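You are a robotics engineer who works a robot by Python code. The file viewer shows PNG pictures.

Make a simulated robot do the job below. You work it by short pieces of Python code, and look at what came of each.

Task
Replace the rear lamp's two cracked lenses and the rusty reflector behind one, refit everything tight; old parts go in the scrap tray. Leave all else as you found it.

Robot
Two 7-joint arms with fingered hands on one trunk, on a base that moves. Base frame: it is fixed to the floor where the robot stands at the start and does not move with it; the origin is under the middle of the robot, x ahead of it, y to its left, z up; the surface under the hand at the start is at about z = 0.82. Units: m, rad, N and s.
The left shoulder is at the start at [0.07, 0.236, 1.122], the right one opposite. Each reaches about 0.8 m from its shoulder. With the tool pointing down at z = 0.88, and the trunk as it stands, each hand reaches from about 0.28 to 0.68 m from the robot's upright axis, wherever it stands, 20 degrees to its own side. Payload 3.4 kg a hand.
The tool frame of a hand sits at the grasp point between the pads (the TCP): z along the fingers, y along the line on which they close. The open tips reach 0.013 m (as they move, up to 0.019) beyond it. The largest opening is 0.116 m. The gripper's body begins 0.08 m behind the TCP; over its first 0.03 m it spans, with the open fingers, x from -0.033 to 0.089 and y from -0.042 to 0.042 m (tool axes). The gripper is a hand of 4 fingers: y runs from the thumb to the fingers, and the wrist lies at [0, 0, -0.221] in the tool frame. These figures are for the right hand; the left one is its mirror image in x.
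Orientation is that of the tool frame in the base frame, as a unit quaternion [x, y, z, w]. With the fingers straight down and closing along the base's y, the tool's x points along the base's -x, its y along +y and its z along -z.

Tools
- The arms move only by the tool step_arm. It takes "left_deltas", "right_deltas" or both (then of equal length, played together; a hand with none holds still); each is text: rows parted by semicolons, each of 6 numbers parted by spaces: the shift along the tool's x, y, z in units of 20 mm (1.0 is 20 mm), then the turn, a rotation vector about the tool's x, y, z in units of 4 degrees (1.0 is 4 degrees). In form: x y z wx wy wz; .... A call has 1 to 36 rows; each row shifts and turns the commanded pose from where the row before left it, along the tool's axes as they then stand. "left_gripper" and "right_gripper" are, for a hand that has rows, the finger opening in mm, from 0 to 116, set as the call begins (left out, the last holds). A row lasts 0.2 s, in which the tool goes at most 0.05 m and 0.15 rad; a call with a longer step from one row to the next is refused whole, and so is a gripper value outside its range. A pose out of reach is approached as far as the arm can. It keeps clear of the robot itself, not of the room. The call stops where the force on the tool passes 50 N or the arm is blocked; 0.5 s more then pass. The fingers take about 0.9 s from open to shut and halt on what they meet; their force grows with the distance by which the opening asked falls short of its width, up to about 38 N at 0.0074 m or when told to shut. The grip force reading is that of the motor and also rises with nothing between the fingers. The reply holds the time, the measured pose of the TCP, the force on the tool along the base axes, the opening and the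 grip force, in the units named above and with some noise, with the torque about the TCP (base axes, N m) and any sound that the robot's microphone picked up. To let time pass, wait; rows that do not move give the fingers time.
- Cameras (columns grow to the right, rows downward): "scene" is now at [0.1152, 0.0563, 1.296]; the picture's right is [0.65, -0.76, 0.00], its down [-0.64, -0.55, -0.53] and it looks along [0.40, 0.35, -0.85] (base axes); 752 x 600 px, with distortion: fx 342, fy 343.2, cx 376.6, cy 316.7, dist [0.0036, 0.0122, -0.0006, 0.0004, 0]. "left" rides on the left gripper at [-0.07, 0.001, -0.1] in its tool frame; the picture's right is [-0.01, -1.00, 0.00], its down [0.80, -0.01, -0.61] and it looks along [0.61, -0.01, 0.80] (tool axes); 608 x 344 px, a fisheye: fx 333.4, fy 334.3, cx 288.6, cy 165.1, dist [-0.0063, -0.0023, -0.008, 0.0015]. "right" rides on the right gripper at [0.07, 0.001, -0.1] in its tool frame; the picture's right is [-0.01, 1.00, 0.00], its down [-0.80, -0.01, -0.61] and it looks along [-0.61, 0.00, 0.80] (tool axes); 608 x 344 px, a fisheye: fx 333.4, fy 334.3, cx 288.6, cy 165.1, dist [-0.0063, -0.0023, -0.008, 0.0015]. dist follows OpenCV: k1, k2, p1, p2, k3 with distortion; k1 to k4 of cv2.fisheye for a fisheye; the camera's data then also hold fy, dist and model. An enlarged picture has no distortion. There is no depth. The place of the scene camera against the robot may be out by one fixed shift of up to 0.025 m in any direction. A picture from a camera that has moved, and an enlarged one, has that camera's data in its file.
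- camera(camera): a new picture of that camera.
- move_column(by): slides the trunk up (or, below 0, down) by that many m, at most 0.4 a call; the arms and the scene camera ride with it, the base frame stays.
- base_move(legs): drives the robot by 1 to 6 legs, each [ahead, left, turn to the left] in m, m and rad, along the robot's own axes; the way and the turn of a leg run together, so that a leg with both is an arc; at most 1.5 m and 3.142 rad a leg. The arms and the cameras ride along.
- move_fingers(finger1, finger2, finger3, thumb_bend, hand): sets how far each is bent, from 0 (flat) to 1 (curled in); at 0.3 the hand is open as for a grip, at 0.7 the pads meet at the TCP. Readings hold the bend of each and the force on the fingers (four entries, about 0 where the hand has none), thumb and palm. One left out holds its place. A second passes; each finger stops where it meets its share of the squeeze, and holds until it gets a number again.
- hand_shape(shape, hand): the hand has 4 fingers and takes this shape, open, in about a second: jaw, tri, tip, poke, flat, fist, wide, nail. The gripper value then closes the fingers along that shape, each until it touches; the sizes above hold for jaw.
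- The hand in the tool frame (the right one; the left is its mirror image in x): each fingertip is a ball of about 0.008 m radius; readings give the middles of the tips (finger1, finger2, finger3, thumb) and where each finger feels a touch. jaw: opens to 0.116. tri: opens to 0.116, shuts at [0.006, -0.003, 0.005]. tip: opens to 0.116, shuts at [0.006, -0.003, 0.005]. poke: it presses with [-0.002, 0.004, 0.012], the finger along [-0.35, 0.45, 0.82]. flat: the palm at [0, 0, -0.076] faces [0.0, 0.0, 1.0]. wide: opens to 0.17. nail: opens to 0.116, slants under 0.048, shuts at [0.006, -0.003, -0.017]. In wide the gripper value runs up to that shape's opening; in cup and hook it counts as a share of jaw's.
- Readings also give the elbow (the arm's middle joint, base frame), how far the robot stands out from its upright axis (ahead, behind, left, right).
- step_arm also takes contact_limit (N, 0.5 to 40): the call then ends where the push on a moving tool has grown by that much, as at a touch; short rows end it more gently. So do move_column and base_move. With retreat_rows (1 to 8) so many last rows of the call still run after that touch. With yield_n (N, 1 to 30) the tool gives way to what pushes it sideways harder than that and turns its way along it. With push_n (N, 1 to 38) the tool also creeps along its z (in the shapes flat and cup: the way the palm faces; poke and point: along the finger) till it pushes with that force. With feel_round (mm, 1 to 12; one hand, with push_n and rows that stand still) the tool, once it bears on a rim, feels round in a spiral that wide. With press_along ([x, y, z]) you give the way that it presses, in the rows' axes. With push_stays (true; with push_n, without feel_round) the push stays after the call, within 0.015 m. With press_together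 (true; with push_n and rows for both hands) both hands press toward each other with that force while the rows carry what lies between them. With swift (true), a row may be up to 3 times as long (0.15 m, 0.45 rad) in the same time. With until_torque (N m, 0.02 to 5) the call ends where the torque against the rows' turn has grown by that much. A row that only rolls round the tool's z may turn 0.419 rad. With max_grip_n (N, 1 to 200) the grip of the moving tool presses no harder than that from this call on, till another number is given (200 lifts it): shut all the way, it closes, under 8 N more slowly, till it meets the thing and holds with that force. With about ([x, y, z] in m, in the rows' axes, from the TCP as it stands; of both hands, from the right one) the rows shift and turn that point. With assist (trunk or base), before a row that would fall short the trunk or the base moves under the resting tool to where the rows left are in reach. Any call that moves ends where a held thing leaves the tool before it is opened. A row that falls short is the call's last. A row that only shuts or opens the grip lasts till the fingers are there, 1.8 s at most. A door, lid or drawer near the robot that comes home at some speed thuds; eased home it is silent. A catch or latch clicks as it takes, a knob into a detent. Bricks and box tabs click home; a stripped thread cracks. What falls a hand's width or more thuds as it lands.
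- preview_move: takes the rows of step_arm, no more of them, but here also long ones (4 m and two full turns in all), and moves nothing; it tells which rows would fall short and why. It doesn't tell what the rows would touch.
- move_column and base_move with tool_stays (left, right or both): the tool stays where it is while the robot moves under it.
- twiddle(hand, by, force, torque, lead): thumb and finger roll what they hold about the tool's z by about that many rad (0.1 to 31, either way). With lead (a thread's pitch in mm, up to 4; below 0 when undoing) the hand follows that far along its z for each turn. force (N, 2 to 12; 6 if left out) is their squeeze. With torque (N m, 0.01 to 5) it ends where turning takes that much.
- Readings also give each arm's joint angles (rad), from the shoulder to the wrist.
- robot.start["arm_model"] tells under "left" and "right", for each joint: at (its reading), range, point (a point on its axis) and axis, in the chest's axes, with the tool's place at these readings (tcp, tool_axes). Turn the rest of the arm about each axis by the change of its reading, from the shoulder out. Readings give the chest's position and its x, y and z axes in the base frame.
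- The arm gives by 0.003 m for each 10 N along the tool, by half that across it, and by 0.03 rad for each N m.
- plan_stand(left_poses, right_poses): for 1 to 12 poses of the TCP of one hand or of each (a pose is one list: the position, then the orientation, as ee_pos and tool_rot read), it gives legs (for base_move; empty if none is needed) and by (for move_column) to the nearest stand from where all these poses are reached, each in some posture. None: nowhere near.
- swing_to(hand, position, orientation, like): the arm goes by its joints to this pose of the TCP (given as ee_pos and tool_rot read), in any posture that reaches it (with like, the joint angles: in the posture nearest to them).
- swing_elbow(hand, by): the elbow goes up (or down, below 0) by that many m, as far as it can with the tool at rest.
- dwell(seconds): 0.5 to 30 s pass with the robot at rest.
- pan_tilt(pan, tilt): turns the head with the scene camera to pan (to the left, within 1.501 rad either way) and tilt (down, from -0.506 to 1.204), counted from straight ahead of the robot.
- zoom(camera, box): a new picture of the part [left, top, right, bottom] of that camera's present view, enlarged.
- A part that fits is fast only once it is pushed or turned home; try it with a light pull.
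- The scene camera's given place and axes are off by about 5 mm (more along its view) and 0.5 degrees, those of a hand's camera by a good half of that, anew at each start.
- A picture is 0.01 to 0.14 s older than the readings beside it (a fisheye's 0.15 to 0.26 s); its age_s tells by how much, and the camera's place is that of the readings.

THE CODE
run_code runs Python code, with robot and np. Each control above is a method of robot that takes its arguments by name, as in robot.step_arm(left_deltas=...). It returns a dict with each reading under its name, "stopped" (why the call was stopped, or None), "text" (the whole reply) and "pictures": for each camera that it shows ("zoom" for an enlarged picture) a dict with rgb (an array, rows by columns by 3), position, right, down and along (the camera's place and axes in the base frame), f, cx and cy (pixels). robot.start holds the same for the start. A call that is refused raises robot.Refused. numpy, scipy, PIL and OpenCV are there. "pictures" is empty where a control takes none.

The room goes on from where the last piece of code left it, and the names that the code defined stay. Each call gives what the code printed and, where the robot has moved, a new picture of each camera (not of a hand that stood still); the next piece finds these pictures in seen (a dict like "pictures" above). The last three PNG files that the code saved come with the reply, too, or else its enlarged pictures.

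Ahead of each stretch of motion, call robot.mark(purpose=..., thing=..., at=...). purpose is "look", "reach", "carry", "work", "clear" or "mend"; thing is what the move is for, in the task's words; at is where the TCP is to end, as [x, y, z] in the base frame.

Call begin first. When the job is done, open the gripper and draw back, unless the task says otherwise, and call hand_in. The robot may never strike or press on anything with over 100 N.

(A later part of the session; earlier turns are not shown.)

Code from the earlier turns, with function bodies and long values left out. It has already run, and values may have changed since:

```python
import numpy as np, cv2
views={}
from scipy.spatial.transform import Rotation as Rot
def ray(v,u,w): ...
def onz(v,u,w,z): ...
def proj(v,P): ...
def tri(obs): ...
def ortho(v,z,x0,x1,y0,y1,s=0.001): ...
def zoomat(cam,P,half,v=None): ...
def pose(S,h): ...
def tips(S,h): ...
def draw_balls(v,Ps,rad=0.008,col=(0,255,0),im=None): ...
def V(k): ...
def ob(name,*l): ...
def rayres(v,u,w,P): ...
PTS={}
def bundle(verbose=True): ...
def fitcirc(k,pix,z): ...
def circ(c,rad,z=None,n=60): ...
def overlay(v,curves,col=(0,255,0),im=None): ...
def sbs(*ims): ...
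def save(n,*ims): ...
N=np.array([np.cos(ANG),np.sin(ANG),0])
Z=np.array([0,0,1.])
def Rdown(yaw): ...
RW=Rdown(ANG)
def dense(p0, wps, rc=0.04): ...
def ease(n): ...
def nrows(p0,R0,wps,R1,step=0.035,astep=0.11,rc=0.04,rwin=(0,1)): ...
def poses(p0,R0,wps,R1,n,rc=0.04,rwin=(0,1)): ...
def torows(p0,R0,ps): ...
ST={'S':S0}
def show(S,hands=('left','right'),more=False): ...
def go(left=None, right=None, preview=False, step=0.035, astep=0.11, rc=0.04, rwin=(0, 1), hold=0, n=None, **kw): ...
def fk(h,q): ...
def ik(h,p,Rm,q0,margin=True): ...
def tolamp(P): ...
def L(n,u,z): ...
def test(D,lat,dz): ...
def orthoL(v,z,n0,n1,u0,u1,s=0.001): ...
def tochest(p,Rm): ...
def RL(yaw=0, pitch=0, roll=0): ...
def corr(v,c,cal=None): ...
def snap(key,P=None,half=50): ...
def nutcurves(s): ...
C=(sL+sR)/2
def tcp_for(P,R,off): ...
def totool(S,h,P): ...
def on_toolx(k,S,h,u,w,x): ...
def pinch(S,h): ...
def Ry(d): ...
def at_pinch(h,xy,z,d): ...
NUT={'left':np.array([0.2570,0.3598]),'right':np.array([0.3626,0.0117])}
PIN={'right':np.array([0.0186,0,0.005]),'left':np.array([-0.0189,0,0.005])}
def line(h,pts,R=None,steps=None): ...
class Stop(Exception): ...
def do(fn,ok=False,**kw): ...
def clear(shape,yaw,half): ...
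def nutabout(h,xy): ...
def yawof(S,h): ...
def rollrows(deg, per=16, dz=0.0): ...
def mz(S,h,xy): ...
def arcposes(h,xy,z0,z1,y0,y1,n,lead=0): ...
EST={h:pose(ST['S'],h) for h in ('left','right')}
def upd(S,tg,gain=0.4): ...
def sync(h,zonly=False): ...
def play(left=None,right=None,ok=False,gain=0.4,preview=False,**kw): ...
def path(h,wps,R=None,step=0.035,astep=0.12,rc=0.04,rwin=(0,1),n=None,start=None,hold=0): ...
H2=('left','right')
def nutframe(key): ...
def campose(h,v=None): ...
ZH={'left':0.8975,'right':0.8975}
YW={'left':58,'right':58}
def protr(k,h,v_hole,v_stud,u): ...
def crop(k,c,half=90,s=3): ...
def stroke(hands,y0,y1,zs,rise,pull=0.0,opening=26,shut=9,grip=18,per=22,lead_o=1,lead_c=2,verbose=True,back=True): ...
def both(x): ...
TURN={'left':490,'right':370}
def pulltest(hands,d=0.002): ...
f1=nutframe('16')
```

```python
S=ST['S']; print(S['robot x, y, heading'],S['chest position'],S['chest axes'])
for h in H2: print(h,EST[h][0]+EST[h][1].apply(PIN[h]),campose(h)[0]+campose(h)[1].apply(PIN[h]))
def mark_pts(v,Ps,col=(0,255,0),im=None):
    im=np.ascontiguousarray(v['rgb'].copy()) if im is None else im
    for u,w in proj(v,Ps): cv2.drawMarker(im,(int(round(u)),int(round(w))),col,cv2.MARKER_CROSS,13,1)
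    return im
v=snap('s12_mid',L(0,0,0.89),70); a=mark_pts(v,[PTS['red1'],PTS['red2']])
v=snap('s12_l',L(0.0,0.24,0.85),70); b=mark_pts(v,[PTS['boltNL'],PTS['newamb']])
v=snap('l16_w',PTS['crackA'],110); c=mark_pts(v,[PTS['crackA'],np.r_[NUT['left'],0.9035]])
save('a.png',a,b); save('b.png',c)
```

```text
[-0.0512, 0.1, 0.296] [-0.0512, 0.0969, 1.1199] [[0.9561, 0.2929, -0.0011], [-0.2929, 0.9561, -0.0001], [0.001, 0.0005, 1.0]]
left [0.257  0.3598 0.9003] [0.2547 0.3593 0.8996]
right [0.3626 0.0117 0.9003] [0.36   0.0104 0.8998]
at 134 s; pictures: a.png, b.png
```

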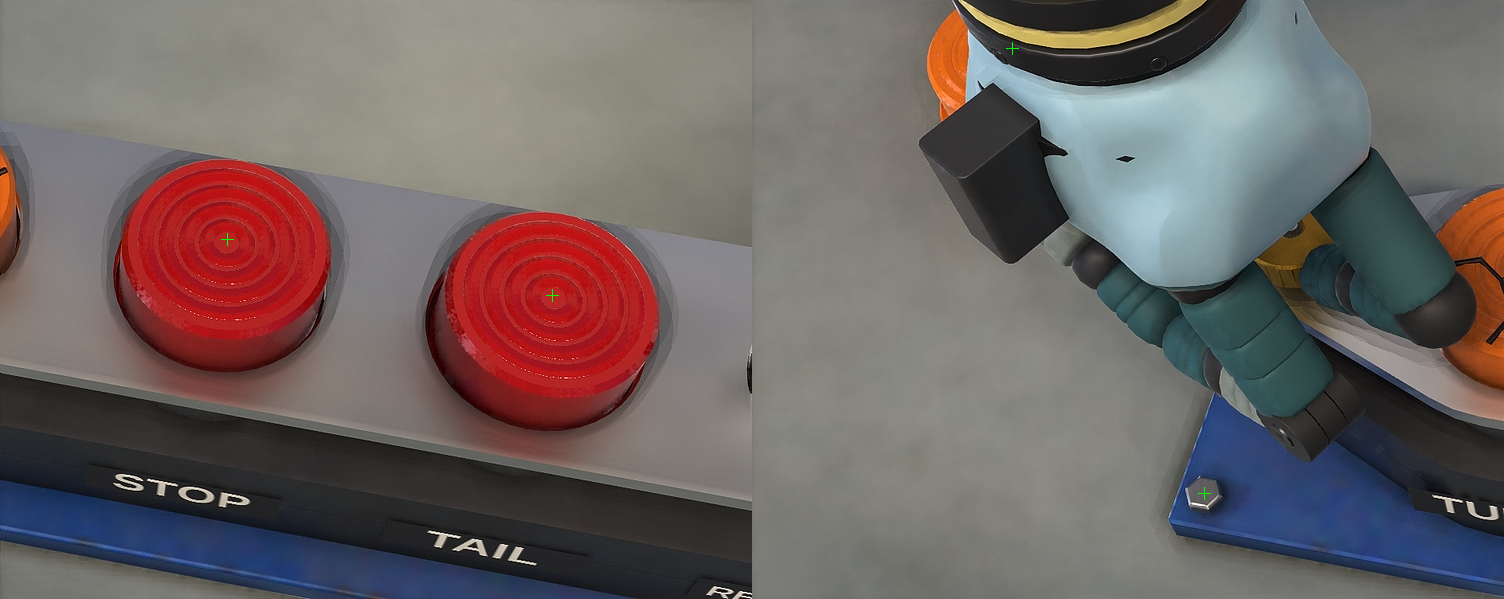

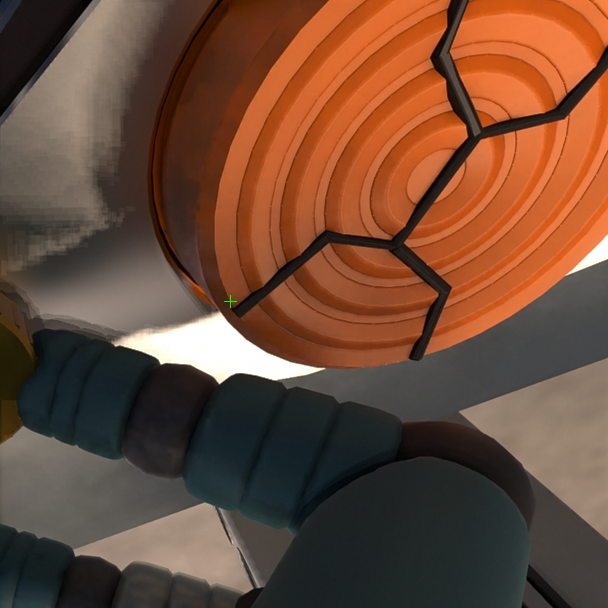

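```python
def upd(S,tg,gain=0.0):
    for h in tg:
        p,R=tg[h]; pm,Rm=pose(S,h); F=np.array(S[h+'_contact_force'])
        if gain and np.linalg.norm(F)<2.0:
            p=p+gain*(pm-p); R=Rot.from_rotvec(gain*(Rm*R.inv()).as_rotvec())*R
        EST[h]=(p,R)
EST['left']=(EST['left'][0]+np.array([0.0015,-0.0003,0]),EST['left'][1])
def clear2(yaw,z,half=0.0215):
    pts=[(0,0),(0.0146,0.0141),(0.0415,0.0317)]; h0=z-0.8895; best=9
    for (a,b),(c,d) in zip(pts[:-1],pts[1:]):
        for t in np.linspace(0,1,20):
            r_=half+a+(c-a)*t; hh=h0+b+(d-b)*t; x=r_*np.sin(np.radians(yaw)); y=r_*np.cos(np.radians(yaw))
            dr=max(np.hypot(x-0.0625,y)-0.0255,0); dz=max(hh-0.0155,0); best=min(best,np.hypot(dr,dz)-0.0092)
    return best
def sweep(z):
    y=55
    while y<92 and clear2(y+1,z)>0.002: y+=1
    return y
print([(z,sweep(z)) for z in (0.898,0.899,0.9,0.901,0.902,0.903,0.904,0.905)])
def stroke(hands,y0,y1,zs,pull=0.0,opening=26,shut=9,grip=18,per=22,lead_o=1,lead_c=3,back=True,tail=0):
    def nn(a): 
        return next(n for n in range(2,36) if np.diff(np.r_[0,ease(n)]).max()*abs(a)<=per)
    if back:
        n=max(nn(YW[h]-y0[h]) for h in hands)
        ps={h:[EST[h]]*lead_o+arcposes(h,NUT[h],ZH[h],zs[h],YW[h],y0[h],n) for h in hands}
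        S=play(**ps,**{h+'_gripper':opening for h in hands},swift=True,gain=0.0)
    n=max(nn(y1[h]-y0[h]) for h in hands)
    ps={h:[EST[h]]*lead_c+arcposes(h,NUT[h],zs[h],zs[h]+(y1[h]-y0[h])/360*0.001,y0[h],y1[h],n) for h in hands}
    for h in hands:
        if pull:
            for i,f in ((-3,0.3),(-2,0.7),(-1,1.0)): ps[h][i]=(ps[h][i][0]+Z*pull*f,ps[h][i][1])
        ps[h]+=[ps[h][-1]]*tail
    S=play(**ps,**{h+'_gripper':shut for h in hands},max_grip_n=grip,swift=True,gain=0.0)
    for h in hands:
        ZH[h]=zs[h]+(y1[h]-y0[h])/360*0.001+pull; YW[h]=y1[h]; TURN[h]+=y1[h]-y0[h]
        F=np.array(S[h+'_contact_force']); ff=S[h+'_finger forces']
        EST[h]=(EST[h][0]-np.r_[np.clip(F[:2],-6,6)*0.00008,0],EST[h][1])
        print('%.1f'%S['t'],h,'turn',TURN[h],'pinch',pinch(S,h),'F',F,'mz',mz(S,h,NUT[h]),'ff',ff[0],ff[4],'sep %.4f'%(S[h+'_fingertips'][0][1]-S[h+'_fingertips'][3][1]))
    return S
def undo(hands,k):
    for i in range(k):
        zs={h:0.8962+TURN[h]/360*0.001 for h in hands}; sw={h:sweep(zs[h]) for h in hands}
        S=stroke(hands,{h:-sw[h] for h in hands},sw,zs,pull=0.002)
        if any(S[h+'_contact_force'][2]>-1.8 for h in hands): print('maybe free'); break
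undo(H2,4)
f1=nutframe('17'); save('a.png',*f1)
```

```text
[(0.898, 63), (0.899, 64), (0.9, 66), (0.901, 68), (0.902, 70), (0.903, 72), (0.904, 76), (0.905, 81)]
141.5 left turn 1226 pinch [0.2554 0.3601 0.901 ] F [-0.5 -3.4 -3.5] mz -0.009 ff 14.6 18.8 sep 0.0344
141.5 right turn 1104 pinch [0.3627 0.0111 0.9   ] F [ 2.2  1.8 -4.7] mz -0.008 ff 15.8 14.9 sep 0.0355
148.8 left turn 1356 pinch [0.2548 0.3598 0.9008] F [ 0.9 -4.5 -2.7] mz 0.02 ff 14.9 19.4 sep 0.0348
148.8 right turn 1234 pinch [0.3633 0.0113 0.9012] F [-0.2  0.9 -1.4] mz -0.033 ff 18.7 17.0 sep 0.0325
maybe free
at 149 s; pictures: scene, right, left, a.png
```

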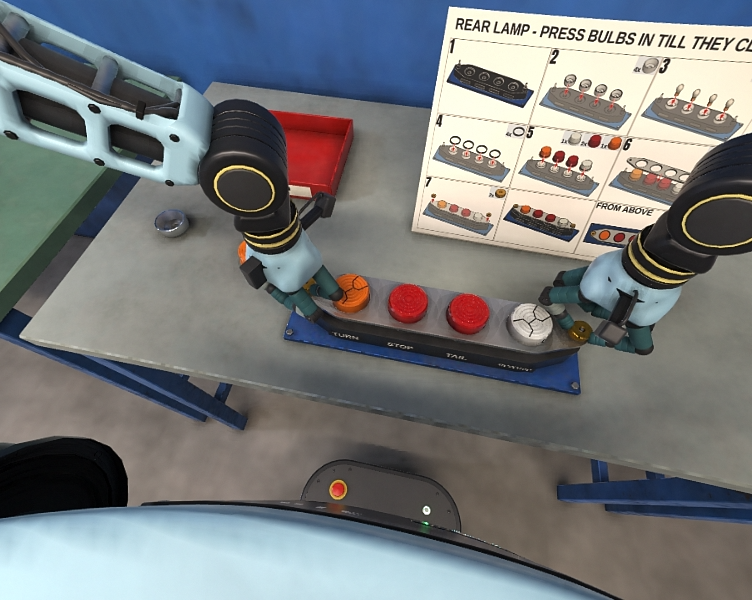

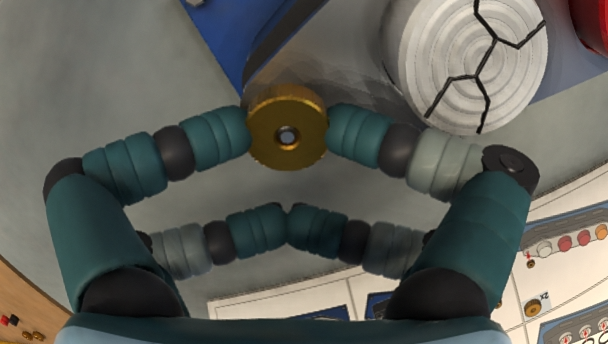

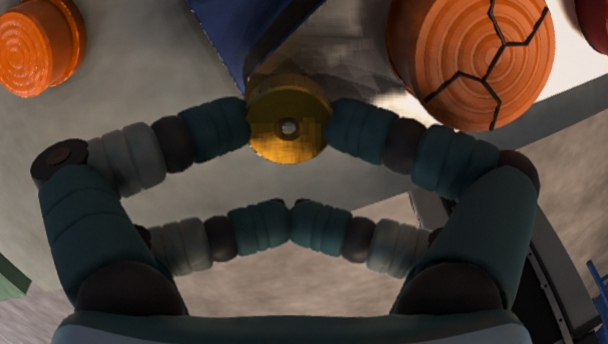

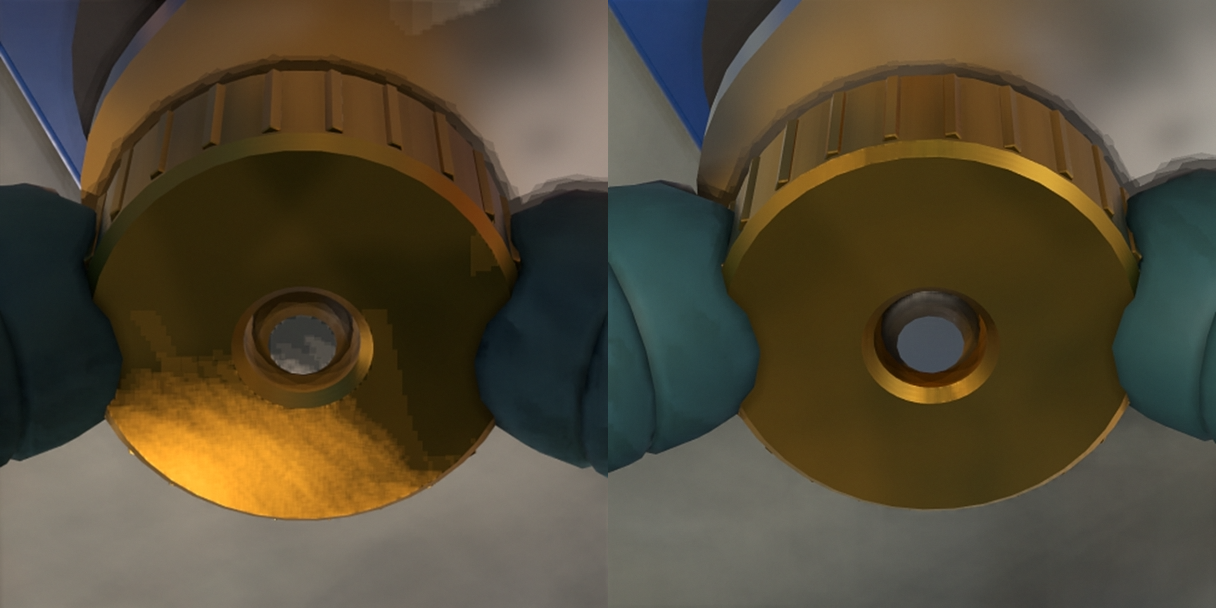

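```python
def undo(hands,k):
    for i in range(k):
        zs={h:0.8962+TURN[h]/360*0.001 for h in hands}; sw={h:sweep(zs[h]) for h in hands}
        S=stroke(hands,{h:-sw[h] for h in hands},sw,zs,pull=0.002)
        if any(S[h+'_contact_force'][2]>-1.2 for h in hands): print('maybe free'); break
undo(H2,4)
f1=nutframe('17'); save('a.png',*f1)
```

```text
156.6 left turn 1488 pinch [0.2556 0.3606 0.9042] F [-0.5 -1.  -0.6] mz 0.031 ff 18.3 18.5 sep 0.0334
156.6 right turn 1364 pinch [0.3626 0.0116 0.9001] F [ 1.7 -2.1 -4. ] mz -0.035 ff 15.5 16.3 sep 0.0344
maybe free
at 157 s; pictures: scene, a.png
```

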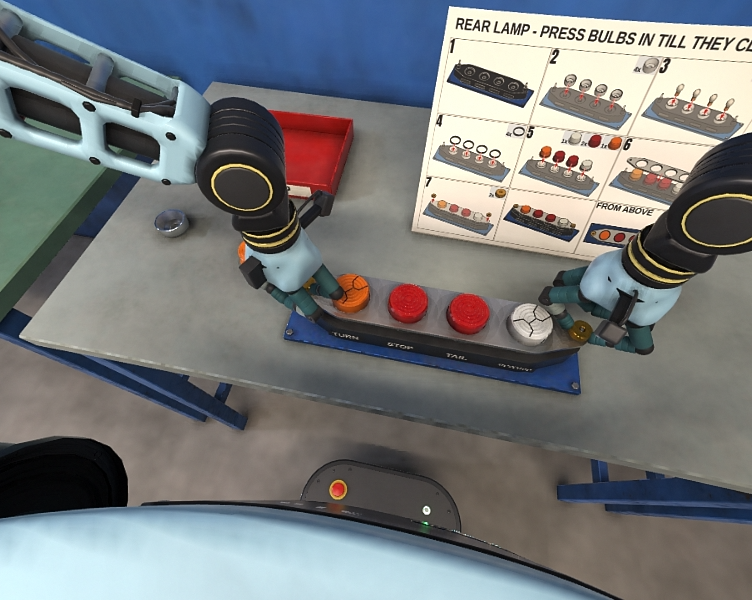

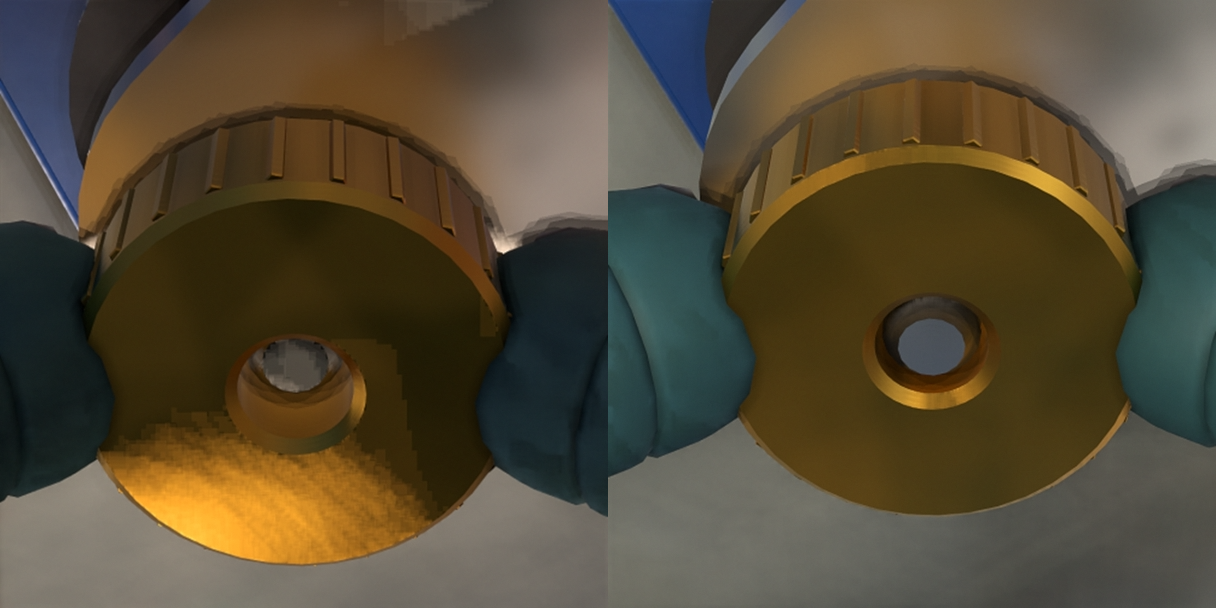

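```python
undo(('right',),1)
f1=nutframe('18'); save('a.png',*f1)
for h in H2: print(h,ST['S'].get(h+'_touch'),ST['S'][h+'_fingertips'])
```

```text
164.2 right turn 1496 pinch [0.3622 0.0108 0.9061] F [ 0.6 -0.3 -1.5] mz 0.006 ff 17.3 17.4 sep 0.0334
left [[-0.0183, 0.0132, -0.0176], None, None, [-0.0196, -0.0123, -0.0182]] [[-0.0188, 0.017, -0.0174], [0.0191, 0.0063, -0.0233], [0.0188, -0.0056, -0.0222], [-0.0186, -0.0156, -0.0181]]
right [[0.0191, 0.0122, -0.0177], None, None, [0.0184, -0.0122, -0.0176]] [[0.0191, 0.0168, -0.0184], [-0.019, 0.0063, -0.0227], [-0.0195, -0.0061, -0.0232], [0.019, -0.0166, -0.0183]]
at 164 s; pictures: scene, a.png
```

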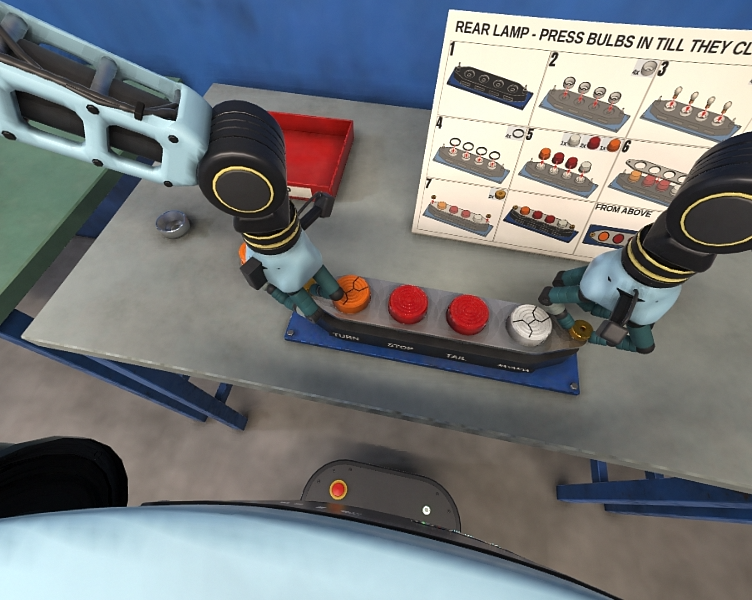

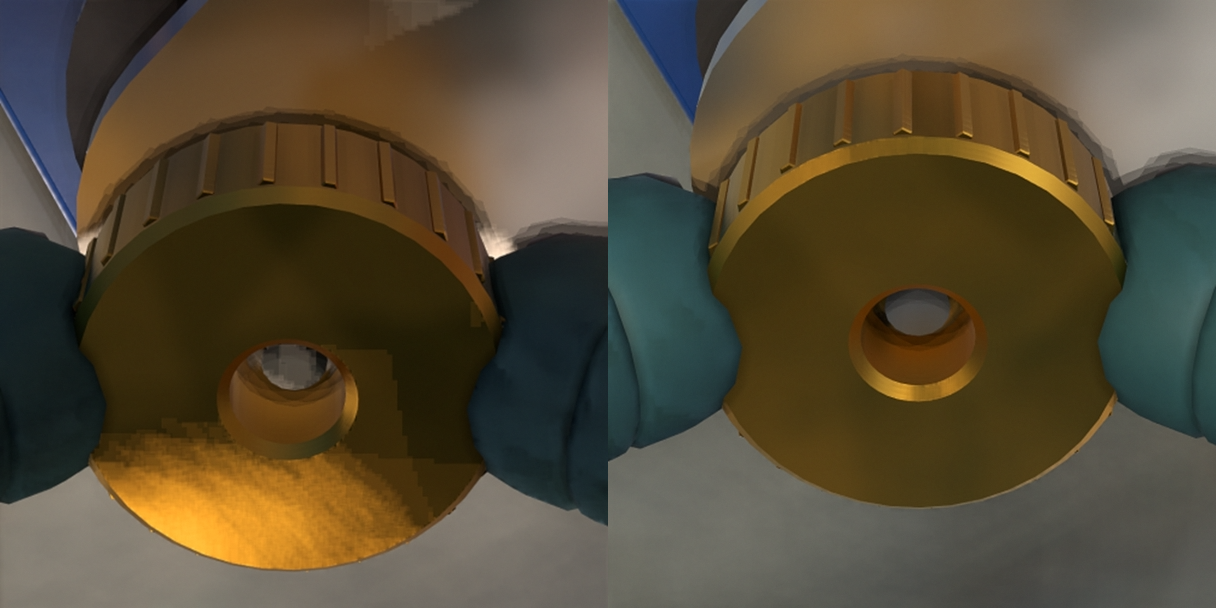

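```python
for h in H2: snap(h[0]+'18_raw')
NSPOT={'left':L(0.12,0.1815,0)[:2],'right':L(0.12,-0.1815,0)[:2]}; NYAW={'left':0,'right':85}
ps={}
for h in H2:
    up=[(at_pinch(h,NUT[h],z,YW[h]),Ry(YW[h])) for z in (ZH[h]+0.003,ZH[h]+0.008,0.918)]
    ps[h]=up+path(h,[at_pinch(h,NUT[h],0.94,YW[h]),at_pinch(h,NSPOT[h],0.93,NYAW[h]),at_pinch(h,NSPOT[h],0.842,NYAW[h])],Ry(NYAW[h]),start=up[-1],rwin=(0.02,0.72),n=17,rc=0.03)
if play(**ps,preview=True):
    robot.mark(purpose='carry',thing='both thumb nuts to the bench',at=ps['right'][-1][0].round(4).tolist())
    S=play(**ps); show(S)
    for h in H2: print(pinch(S,h))
```

```text
20 every row is in reach
t 168.9 stopped: None
left p [0.3623 0.4143 0.8271] yaw 17.0 z [ 0.004 -0.001] F [0.1, 0.5, 0.0] M [0.05, 0.02, -0.02] w 0.0136 g 18.2 ff [18.8, 0.1, 0.0, 0.0, 18.7, 0.0]
right p [0.4941 0.0501 0.8245] yaw 102.1 z [0.002 0.002] F [-0.4, 0.1, -0.3] M [0.03, -0.02, 0.0] w 0.0145 g 17.7 ff [17.2, 0.0, 0.1, 0.0, 17.2, 0.1]
  * left_touch [[-0.0183, 0.0121, -0.0175], None, None, [-0.0195, -0.0116, -0.0173]]
  * right_touch [[0.0187, 0.0123, -0.0186], None, None, [0.0179, -0.0123, -0.0178]]
  * left joints allow a turn about the tool's z of [0.0, 0.0]
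  * right joints allow a turn about the tool's z of [3.665, -2.269]
  * stops so far 1, the hardest at 65 N
[0.3677 0.3961 0.8446]
[0.4754 0.0462 0.8428]
at 169 s; pictures: scene, right, left
```

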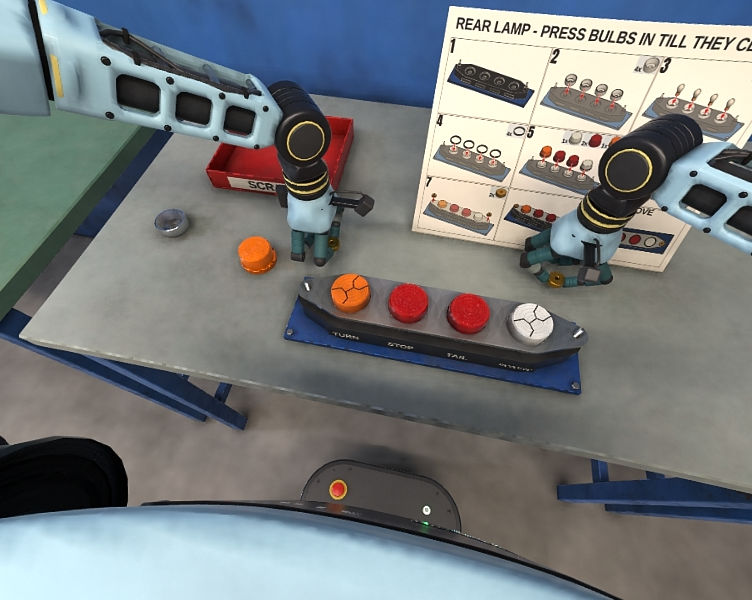

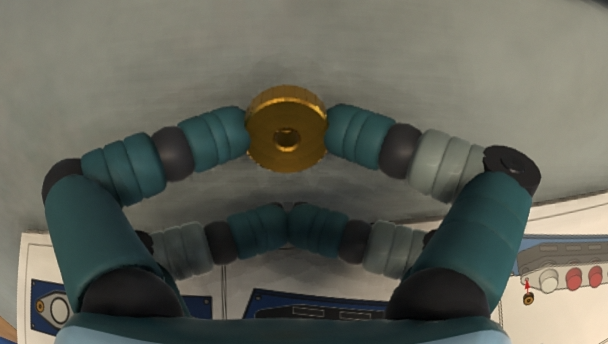

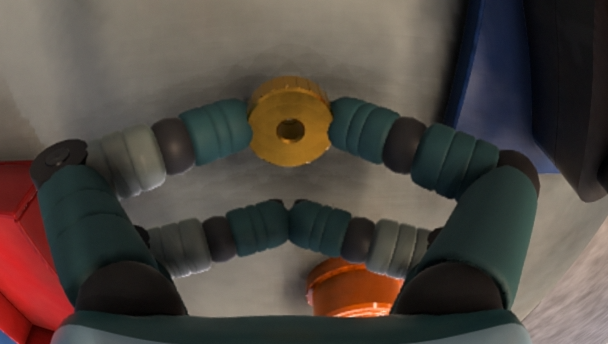

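```python
print(ST['S']['left_joint angles'],ST['S']['left_elbow'],ST['S']['right_joint angles'],ST['S']['right_elbow'],NSPOT)
ZT={}
for h in ('right','left'):
    ps=[(at_pinch(h,NSPOT[h],z,NYAW[h]),Ry(NYAW[h])) for z in (0.838,0.835,0.833,0.8315,0.830,0.8285,0.827,0.826,0.825)]
    S=play(**{h:ps},contact_limit=2.5,ok=True); show(S,[h],more=True); print(pinch(S,h)); ZT[h]=pinch(S,h)[2]
```

```text
[-1.161, 2.555, 0.808, 1.691, 1.892, -1.03, 0.883] [0.1269, 0.5383, 1.1962] [1.4, 0.778, -1.559, 1.597, 1.445, -1.461, -0.658] [0.3385, -0.2091, 1.0815] {'left': array([0.371 , 0.3937]), 'right': array([0.4765, 0.0464])}
t 171.4 stopped: stopped in row 9 (right hand): the force on the tool changed by as much as was asked; the commanded pose now lies on the row's line, as far along as the tool got
right p [0.4953 0.0499 0.8115] yaw 102.1 z [-0.     0.002] F [-0.3, 0.7, -1.1] M [-0.01, -0.01, 0.01] w 0.0145 g 18.2 ff [17.7, 0.1, 0.0, 0.1, 17.7, 0.0]
  tips [[0.0191, 0.0168, -0.0184], [-0.019, 0.0063, -0.0227], [-0.0195, -0.0061, -0.0232], [0.019, -0.0166, -0.0183]] q [1.374, 0.773, -1.566, 1.587, 1.428, -1.436, -0.661] elbow [0.3356, -0.2112, 1.0748]
  * left_touch [[-0.0185, 0.0113, -0.0179], None, None, [-0.0185, -0.0115, -0.0164]]
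  * right_touch [[0.0197, 0.0113, -0.0176], None, None, [0.0178, -0.0125, -0.0186]]
  * right joints allow a turn about the tool's z of [3.665, -2.269]
  * stops so far 1, the hardest at 65 N
  * stopped in row 9 (right hand) the force on the tool changed by as much as was asked; the commanded pose now lies on the row's line, as far along as the tool got
[0.4767 0.046  0.8298]
t 172.1 stopped: None
left p [0.3629 0.4132 0.8258] yaw 17.0 z [ 0.004 -0.001] F [0.1, 0.0, -0.2] M [0.02, -0.01, -0.02] w 0.0134 g 17.8 ff [17.6, 0.0, 0.0, 0.0, 17.7, 0.0]
  tips [[-0.0195, 0.0186, -0.0175], [0.0191, 0.0063, -0.0233], [0.0188, -0.0056, -0.0222], [-0.0196, -0.0166, -0.0169]] q [-1.164, 2.557, 0.808, 1.689, 1.89, -1.026, 0.885] elbow [0.1269, 0.5383, 1.1962]
  * left_touch [[-0.0178, 0.0132, -0.0173], None, None, [-0.0189, -0.0106, -0.0166]]
  * left hand out of reach, approached as far as the arm can row 1 (row 1: joint 1, 2 at its end (1 is at the shoulder); short by 0.003 m and 0.0 rad)
  * right_touch [[0.0187, 0.012, -0.018], None, None, [0.0179, -0.0122, -0.0183]]
  * left joints allow a turn about the tool's z of [3.84, -2.094]
  * stops so far 1, the hardest at 65 N
[0.3695 0.3948 0.843 ]
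at 172 s; pictures: scene, right
```

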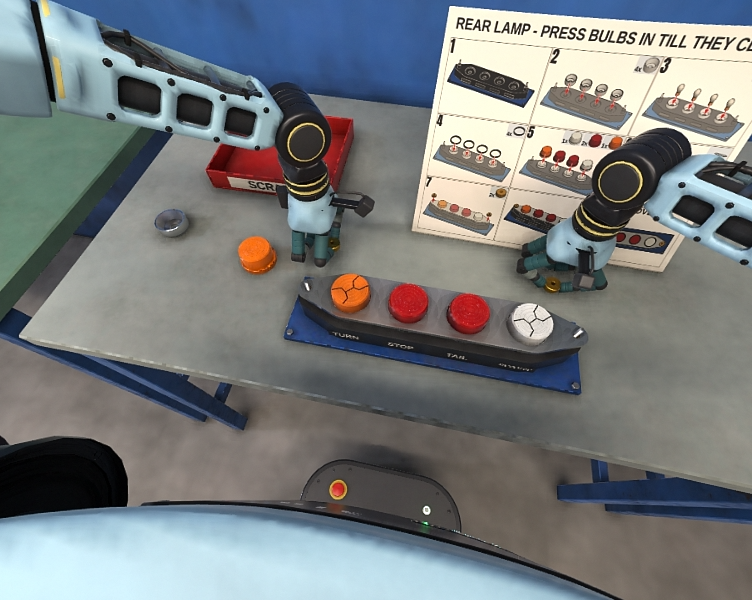

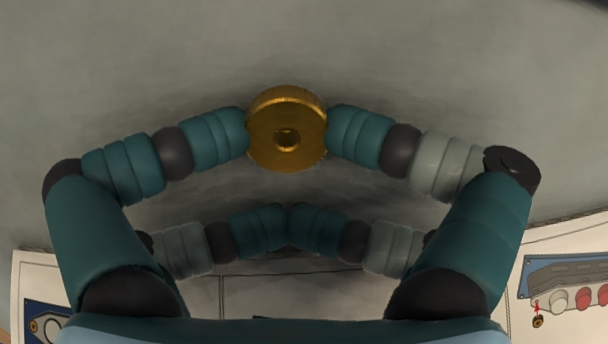

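```python
sync('left')
h='left'
for n_ in (0.114,0.111,0.108,0.104):
    sp=L(n_,0.183,0)[:2]
    ps=[(at_pinch(h,sp,z,0),Ry(0)) for z in (0.840,0.836,0.8335,0.8315,0.830,0.8285,0.827,0.826)]
    ps2=[(p+0.003*N,R) for p,R in ps]
    if play(left=ps2,preview=True): break
print(n_); NSPOT['left']=sp
S=play(left=ps,contact_limit=2.5,ok=True); show(S,[h],more=True); print(pinch(S,h)); ZT[h]=pinch(S,h)[2]
```

```text
8 left hand would fall short: row 2, 6 (row 2: joint 1, 2 at its end (1 is at the shoulder); short by 0.004 m and 0.0 rad; another posture of the arm reaches the last pose; with assist the robot looks for a place from which the rows are in reach)
8 left hand would fall short: row 3 (row 3: joint 1, 2 at its end (1 is at the shoulder); short by 0.004 m and 0.0 rad; another posture of the arm reaches the last pose; with assist the robot looks for a place from which the rows are in reach)
8 left hand would fall short: row 6 (row 6: joint 1, 2 at its end (1 is at the shoulder); short by 0.003 m and 0.0 rad; another posture of the arm reaches the last pose; with assist the robot looks for a place from which the rows are in reach)
8 every row is in reach
0.104
t 174.7 stopped: stopped in row 8 (left hand): the force on the tool changed by as much as was asked; the commanded pose now lies on the row's line, as far along as the tool got
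left p [0.3493 0.4091 0.812 ] yaw 17.1 z [ 0.004 -0.001] F [-0.2, -0.4, -1.1] M [0.0, -0.05, 0.01] w 0.0134 g 18.1 ff [17.6, 0.0, 0.1, 0.0, 17.7, 0.0]
  tips [[-0.0195, 0.0186, -0.0175], [0.0191, 0.0063, -0.0233], [0.0188, -0.0056, -0.0222], [-0.0196, -0.0166, -0.0169]] q [-1.148, 2.56, 0.757, 1.745, 1.874, -0.97, 0.925] elbow [0.1256, 0.5372, 1.1936]
  * left_touch [[-0.0188, 0.013, -0.017], None, None, [-0.0191, -0.0103, -0.0172]]
  * right_touch [[0.0196, 0.0117, -0.0171], None, None, [0.0188, -0.0115, -0.0182]]
  * left joints allow a turn about the tool's z of [3.84, -2.094]
  * stops so far 1, the hardest at 65 N
  * stopped in row 8 (left hand) the force on the tool changed by as much as was asked; the commanded pose now lies on the row's line, as far along as the tool got
[0.3559 0.3907 0.8292]
at 175 s; pictures: scene, left
```

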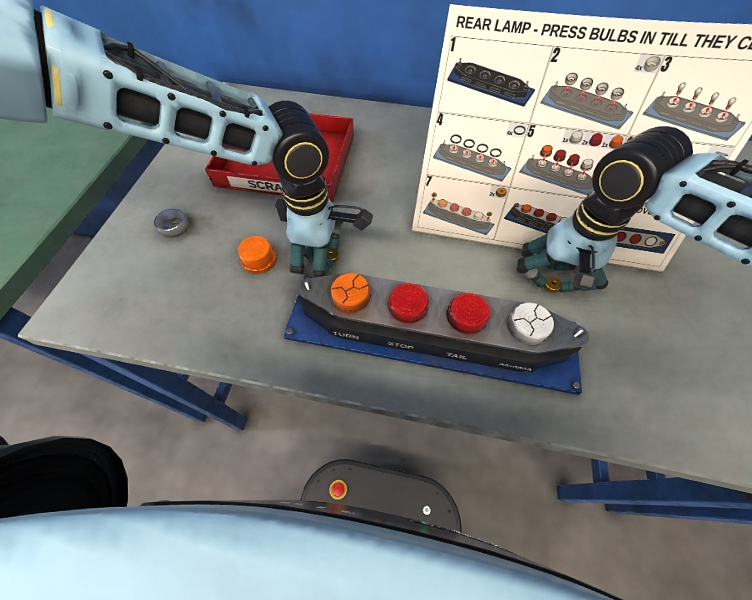

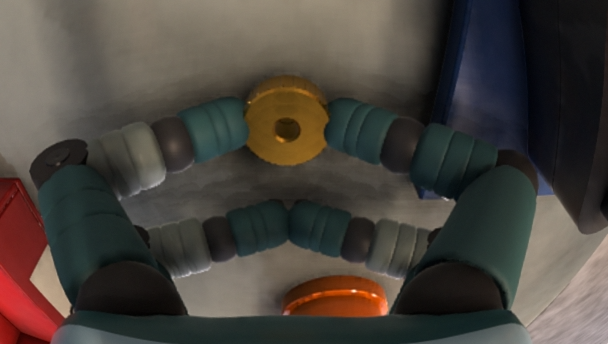

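```python
ps={}
for h in H2:
    p,R=EST[h]; ps[h]=[(p+Z*0.0007,R)]*3+[(p+Z*0.005,R),(p+Z*0.014,R)]
ps['right']+=path('right',[EST['right'][0]+Z*0.11-N*0.01,L(0,0,0.955)],RW,start=ps['right'][-1],rwin=(0.3,1),astep=0.14,step=0.04)
ps['left']+=path('left',[EST['left'][0]+Z*0.11,L(0.06,0.33,0.98)],RW,start=ps['left'][-1],n=len(ps['right'])-5)
if play(**ps,preview=True):
    robot.mark(purpose='clear',thing='both thumb nuts',at=ps['right'][-1][0].round(4).tolist())
    S=play(**ps,left_gripper=28,right_gripper=28)
    robot.mark(purpose='reach',thing='bezel of the rear lamp',at=L(0,0,0.893).round(4).tolist())
    S=do('hand_shape',shape='jaw',hand='right'); show(S,more=True)
```

```text
23 every row is in reach
t 181.4 stopped: None
left p [0.2703 0.5199 0.9796] yaw 17.0 z [-0.002 -0.003] F [-1.7, 0.0, -0.4] M [0.01, 0.0, -0.04] w 0.0281 g 0.1 ff [0.1, 0.0, 0.1, 0.0, 0.1, 0.0]
  tips [[-0.0192, 0.0219, -0.0168], [0.0192, 0.0215, -0.0181], [0.0189, -0.021, -0.0184], [-0.0186, -0.0224, -0.0166]] q [-0.641, 2.054, 0.74, 1.918, 1.948, -1.482, 0.641] elbow [-0.027, 0.5942, 1.2165]
right p [0.3081 0.1863 0.9535] yaw 17.0 z [ 0.002 -0.001] F [0.4, -0.1, -0.1] M [-0.01, 0.0, 0.01] w 0.1153 g 0.0 ff [0.0, 0.0, 0.0, 0.0, 0.0, 0.1]
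  tips [[0.0188, 0.0653, 0.0048], [-0.0188, 0.0647, 0.0053], [-0.0185, -0.0647, 0.0048], [0.0192, -0.0646, 0.005]] q [1.639, 0.419, -1.449, 1.948, 1.681, -1.688, 1.539] elbow [0.3585, -0.1121, 1.1361]
  * stops so far 1, the hardest at 65 N
at 181 s; pictures: scene, right, left
```

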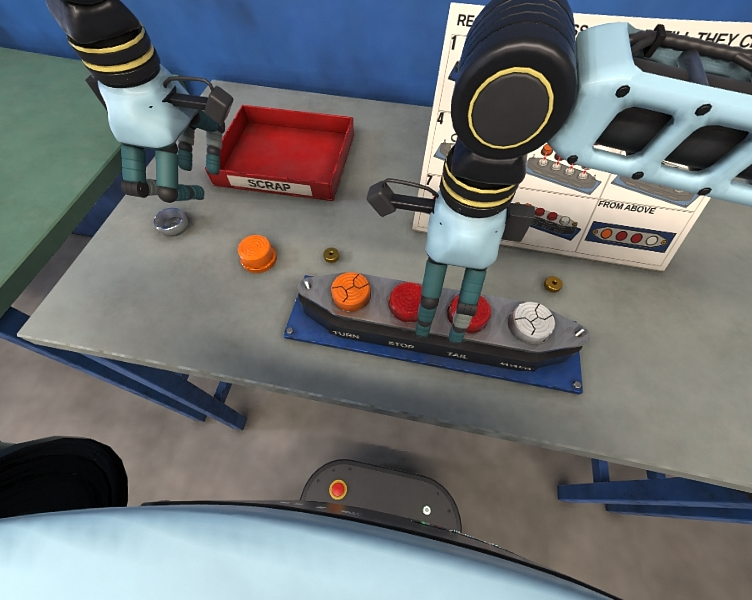

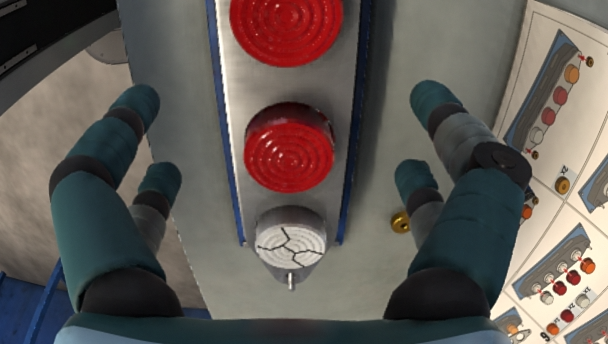

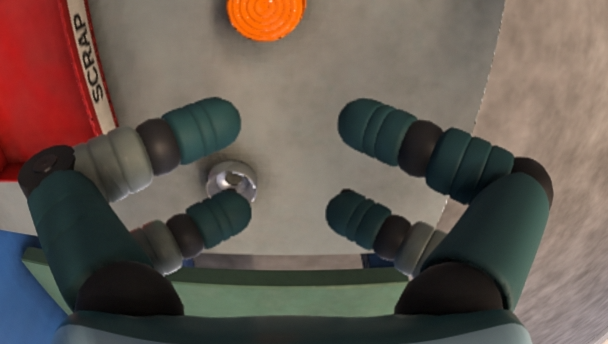

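```python
v=snap('s13_l',L(0,0.15,0.885),50); v2=snap('s13_r',L(0,-0.15,0.885),50); v3=snap('r19',L(0,0,0.89),110)
save('a.png',views['s13_l']['rgb'],views['s13_r']['rgb']); save('b.png',views['r19']['rgb'])
snap('s13_nl',np.r_[NSPOT['left'],0.83],30); snap('s13_nr',np.r_[NSPOT['right'],0.83],30); snap('r19_nr',np.r_[NSPOT['right'],0.83],30)
save('c.png',views['s13_nl']['rgb'],views['s13_nr']['rgb'],views['r19_nr']['rgb'])
```

```text
at 181 s; pictures: a.png, b.png
```

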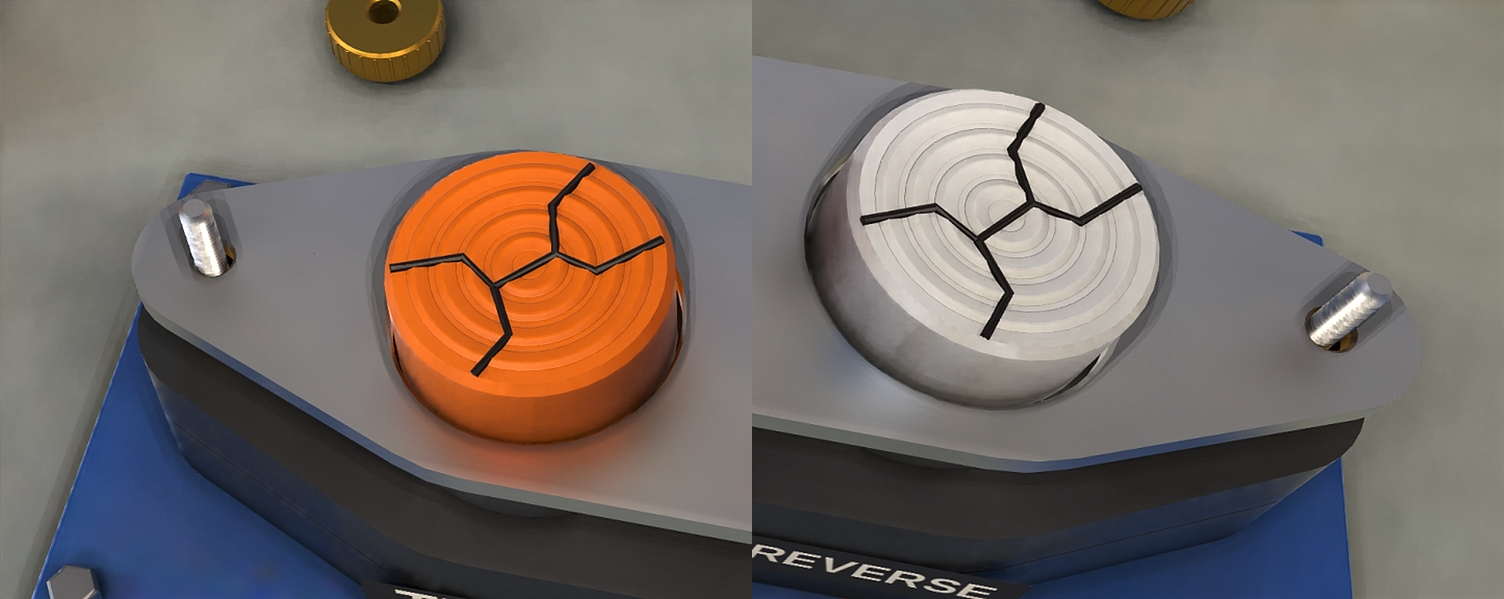

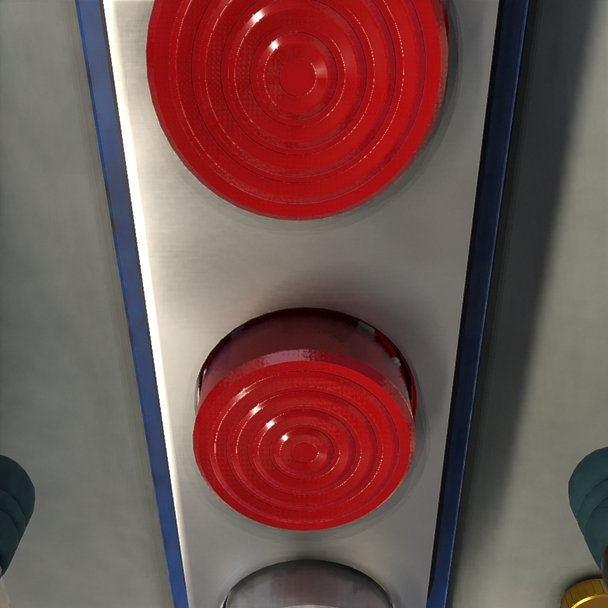

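```python
zb=0.8897
print('bezel',[tolamp(onz(V('r19'),u,w,zb))[:2] for u,w in [(106,0),(498,0),(147,300),(465,300),(186,590),(430,590)]])
print('housing',[tolamp(onz(V('r19'),u,w,0.873))[:2] for u,w in [(100,0),(509,0),(141,300),(473,300)]])
print('red',tolamp(onz(V('r19'),297,76,0.9053)),tolamp(onz(V('r19'),303,453,0.9053)))
def onN(k,u,w,n):
    o,d=ray(V(k),u,w); return tolamp(o+d*((n-(o-C)@N)/(d@N)))
for nm,uv in [('bezel top',(700,521)),('bezel bottom',(700,533)),('corner top',(427,470)),('corner bot',(427,483)),('housing corner',(405,560))]: print(nm,onN('s13_l',*uv,-0.040))
print('stud top',onN('s13_l',194,207,0),'stud hole',onN('s13_l',212,260,0))
print('nuts',tolamp(onz(V('s13_l'),383,9,0.831)),tolamp(onz(V('r19'),590,608,0.831)))
save('c.png',views['s13_nl']['rgb'],views['s13_nr']['rgb'])
```

```text
bezel [array([-0.0357,  0.0497]), array([0.0349, 0.049 ]), array([-0.0358, -0.0094]), array([ 0.0356, -0.01  ]), array([-0.0361, -0.1027]), array([ 0.0359, -0.1033])]
housing [array([-0.0405,  0.0475]), array([0.0406, 0.0467]), array([-0.0409, -0.0175]), array([ 0.0412, -0.0182])]
red [-0.0013  0.04    0.9053] [-0.001  -0.0409  0.9053]
bezel top [-0.04    0.0812  0.898 ]
bezel bottom [-0.04    0.0813  0.8935]
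corner top [-0.04    0.1296  0.8988]
corner bot [-0.04    0.1301  0.8938]
housing corner [-0.04    0.1378  0.8603]
stud top [0.     0.1823 0.9064] stud hole [0.     0.1821 0.8891]
nuts [0.1064 0.1847 0.831 ] [ 0.1145 -0.1762  0.831 ]
at 181 s; pictures: c.png
```

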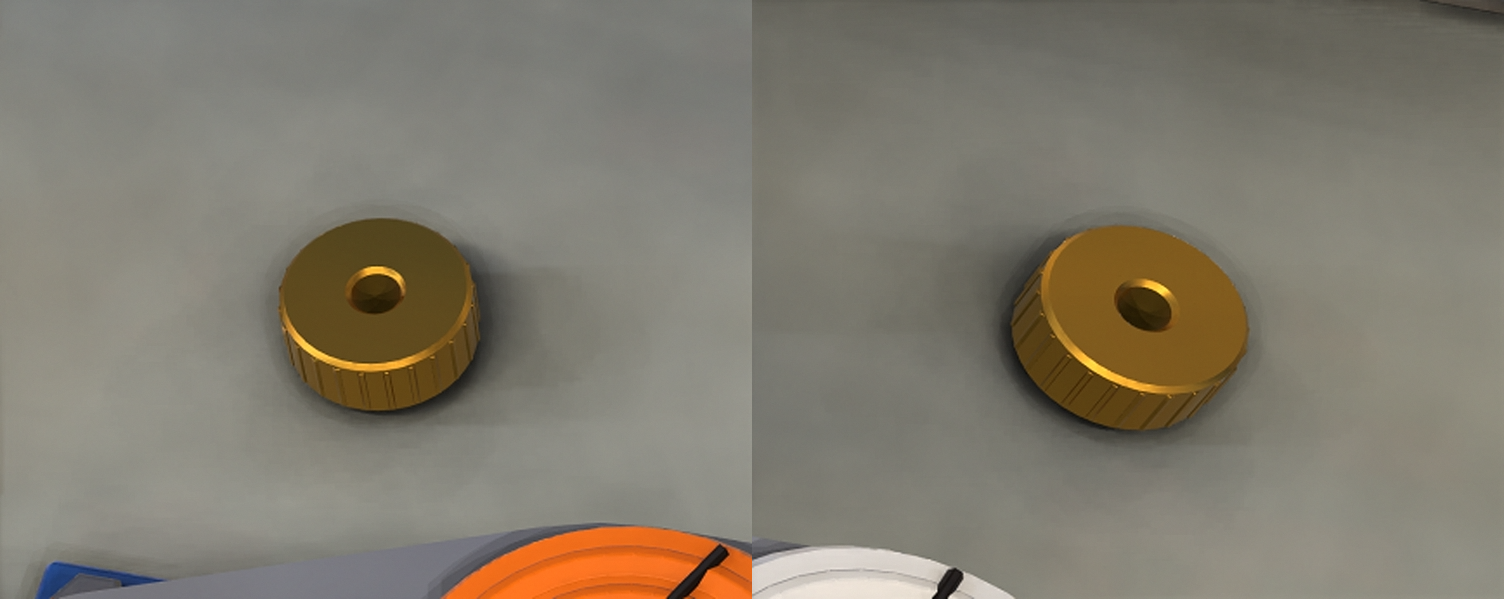

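```python
def anchor(h,key,obs,apply=True,gain=1.0):
    # obs: list of (u,v,known world point); re-anchors the pose estimate on what the hand camera sees
    p,R=campose(h,views[key]); d=np.mean([np.array(P)-onz(V(key),u,w,P[2]) for u,w,P in obs],0); d[2]=0
    true=p+d; corrv=np.r_[(true-EST[h][0])[:2],0]
    print('anchor',h,'seen shift',d[:2]*1000,'EST correction mm',corrv[:2]*1000,'dz',round((p[2]-EST[h][0][2])*1000,1))
    if apply: EST[h]=(EST[h][0]+gain*corrv,EST[h][1])
BZC=L(-0.0003,0,0.8877)
anchor('right','r19',[(297,76,L(-0.001,0.04,0.9053)),(303,453,L(-0.001,-0.04,0.9053))])
ps=path('right',[L(0,0,0.892)],RW,step=0.018,hold=1)
S=play(right=ps,right_gripper=90); show(S,['right'],more=True)
snap('r20'); 
S=play(right=[EST['right']]*4,right_gripper=0,max_grip_n=18); show(S,['right'],more=True)
```

```text
anchor right seen shift [0.0243 0.4856] EST correction mm [-0.9316  0.7096] dz -1.0
t 182.9 stopped: None
right p [0.3093 0.1847 0.8929] yaw 17.0 z [ 0.002 -0.001] F [0.3, -0.8, 0.1] M [-0.01, 0.0, -0.03] w 0.0895 g 0.1 ff [0.0, 0.1, 0.0, 0.1, 0.0, 0.0]
  tips [[0.0186, 0.0531, 0.0042], [-0.0192, 0.0534, 0.0038], [-0.0194, -0.0528, 0.0041], [0.0186, -0.0525, 0.0042]] q [1.527, 0.435, -1.553, 1.97, 1.529, -1.587, 1.536] elbow [0.3601, -0.1193, 1.1051]
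  * right joints allow a turn about the tool's z of [1.396, -4.538]
  * stops so far 1, the hardest at 65 N
t 186.0 stopped: stopped in row 4 (right hand): the force on the tool passed its limit at 52 N (the readings are from after the stop); the commanded pose is now the measured one
left p [0.2699 0.5196 0.9798] yaw 17.0 z [-0.002 -0.003] F [-0.2, -0.2, 0.3] M [0.04, 0.04, -0.01] w 0.0281 g 0.1 ff [0.0, 0.1, 0.0, 0.0, 0.0, 0.0]
  tips [[-0.0192, 0.0219, -0.0168], [0.0192, 0.0215, -0.0181], [0.0189, -0.021, -0.0184], [-0.0186, -0.0224, -0.0166]] q [-0.649, 2.053, 0.731, 1.923, 1.937, -1.466, 0.642] elbow [-0.0247, 0.5976, 1.2235]
right p [0.3083 0.1869 0.9003] yaw 16.5 z [0.006 0.001] F [-1.1, 5.0, 2.9] M [-0.03, -0.07, -0.22] w 0.029 g 17.9 ff [23.5, 19.4, 18.7, 0.0, 15.2, 0.0]
  tips [[0.0194, 0.0198, 0.0027], [-0.0196, 0.0142, 0.0019], [-0.0191, -0.0122, 0.0007], [0.0168, -0.0197, 0.0018]] q [1.539, 0.426, -1.536, 1.965, 1.546, -1.6, 1.548] elbow [0.3606, -0.1124, 1.1151]
  * left_mean force [0.05, 0.13, 0.02]
  * right_mean force [-0.09, -0.52, 9.93]
  * right_touch [[0.0218, 0.0201, 0.0097], [-0.0234, 0.015, 0.0089], [-0.0225, -0.0128, 0.009], [0.0205, -0.0185, 0.0074]]
  * right joints allow a turn about the tool's z of [1.396, -4.538]
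  * stops so far 2, the hardest at 65 N
  * stopped in row 4 (right hand) the force on the tool passed its limit at 52 N (the readings are from after the stop); the commanded pose is now the measured one
Traceback (most recent call last):
  File "code66", line 13, in <module>
    S=play(right=[EST['right']]*4,right_gripper=0,max_grip_n=18); show(S,['right'],more=True)
  File "code49", line 22, in play
    if not ok: show(S,more=True); raise Stop(S['stopped'])
                                  ^^^^^^^^^^^^^^^^^^^^^^^^
Stop: stopped in row 4 (right hand): the force on the tool passed its limit at 52 N (the readings are from after the stop); the commanded pose is now the measured one
at 186 s; hardest force stop 52 N; pictures: scene, right
```

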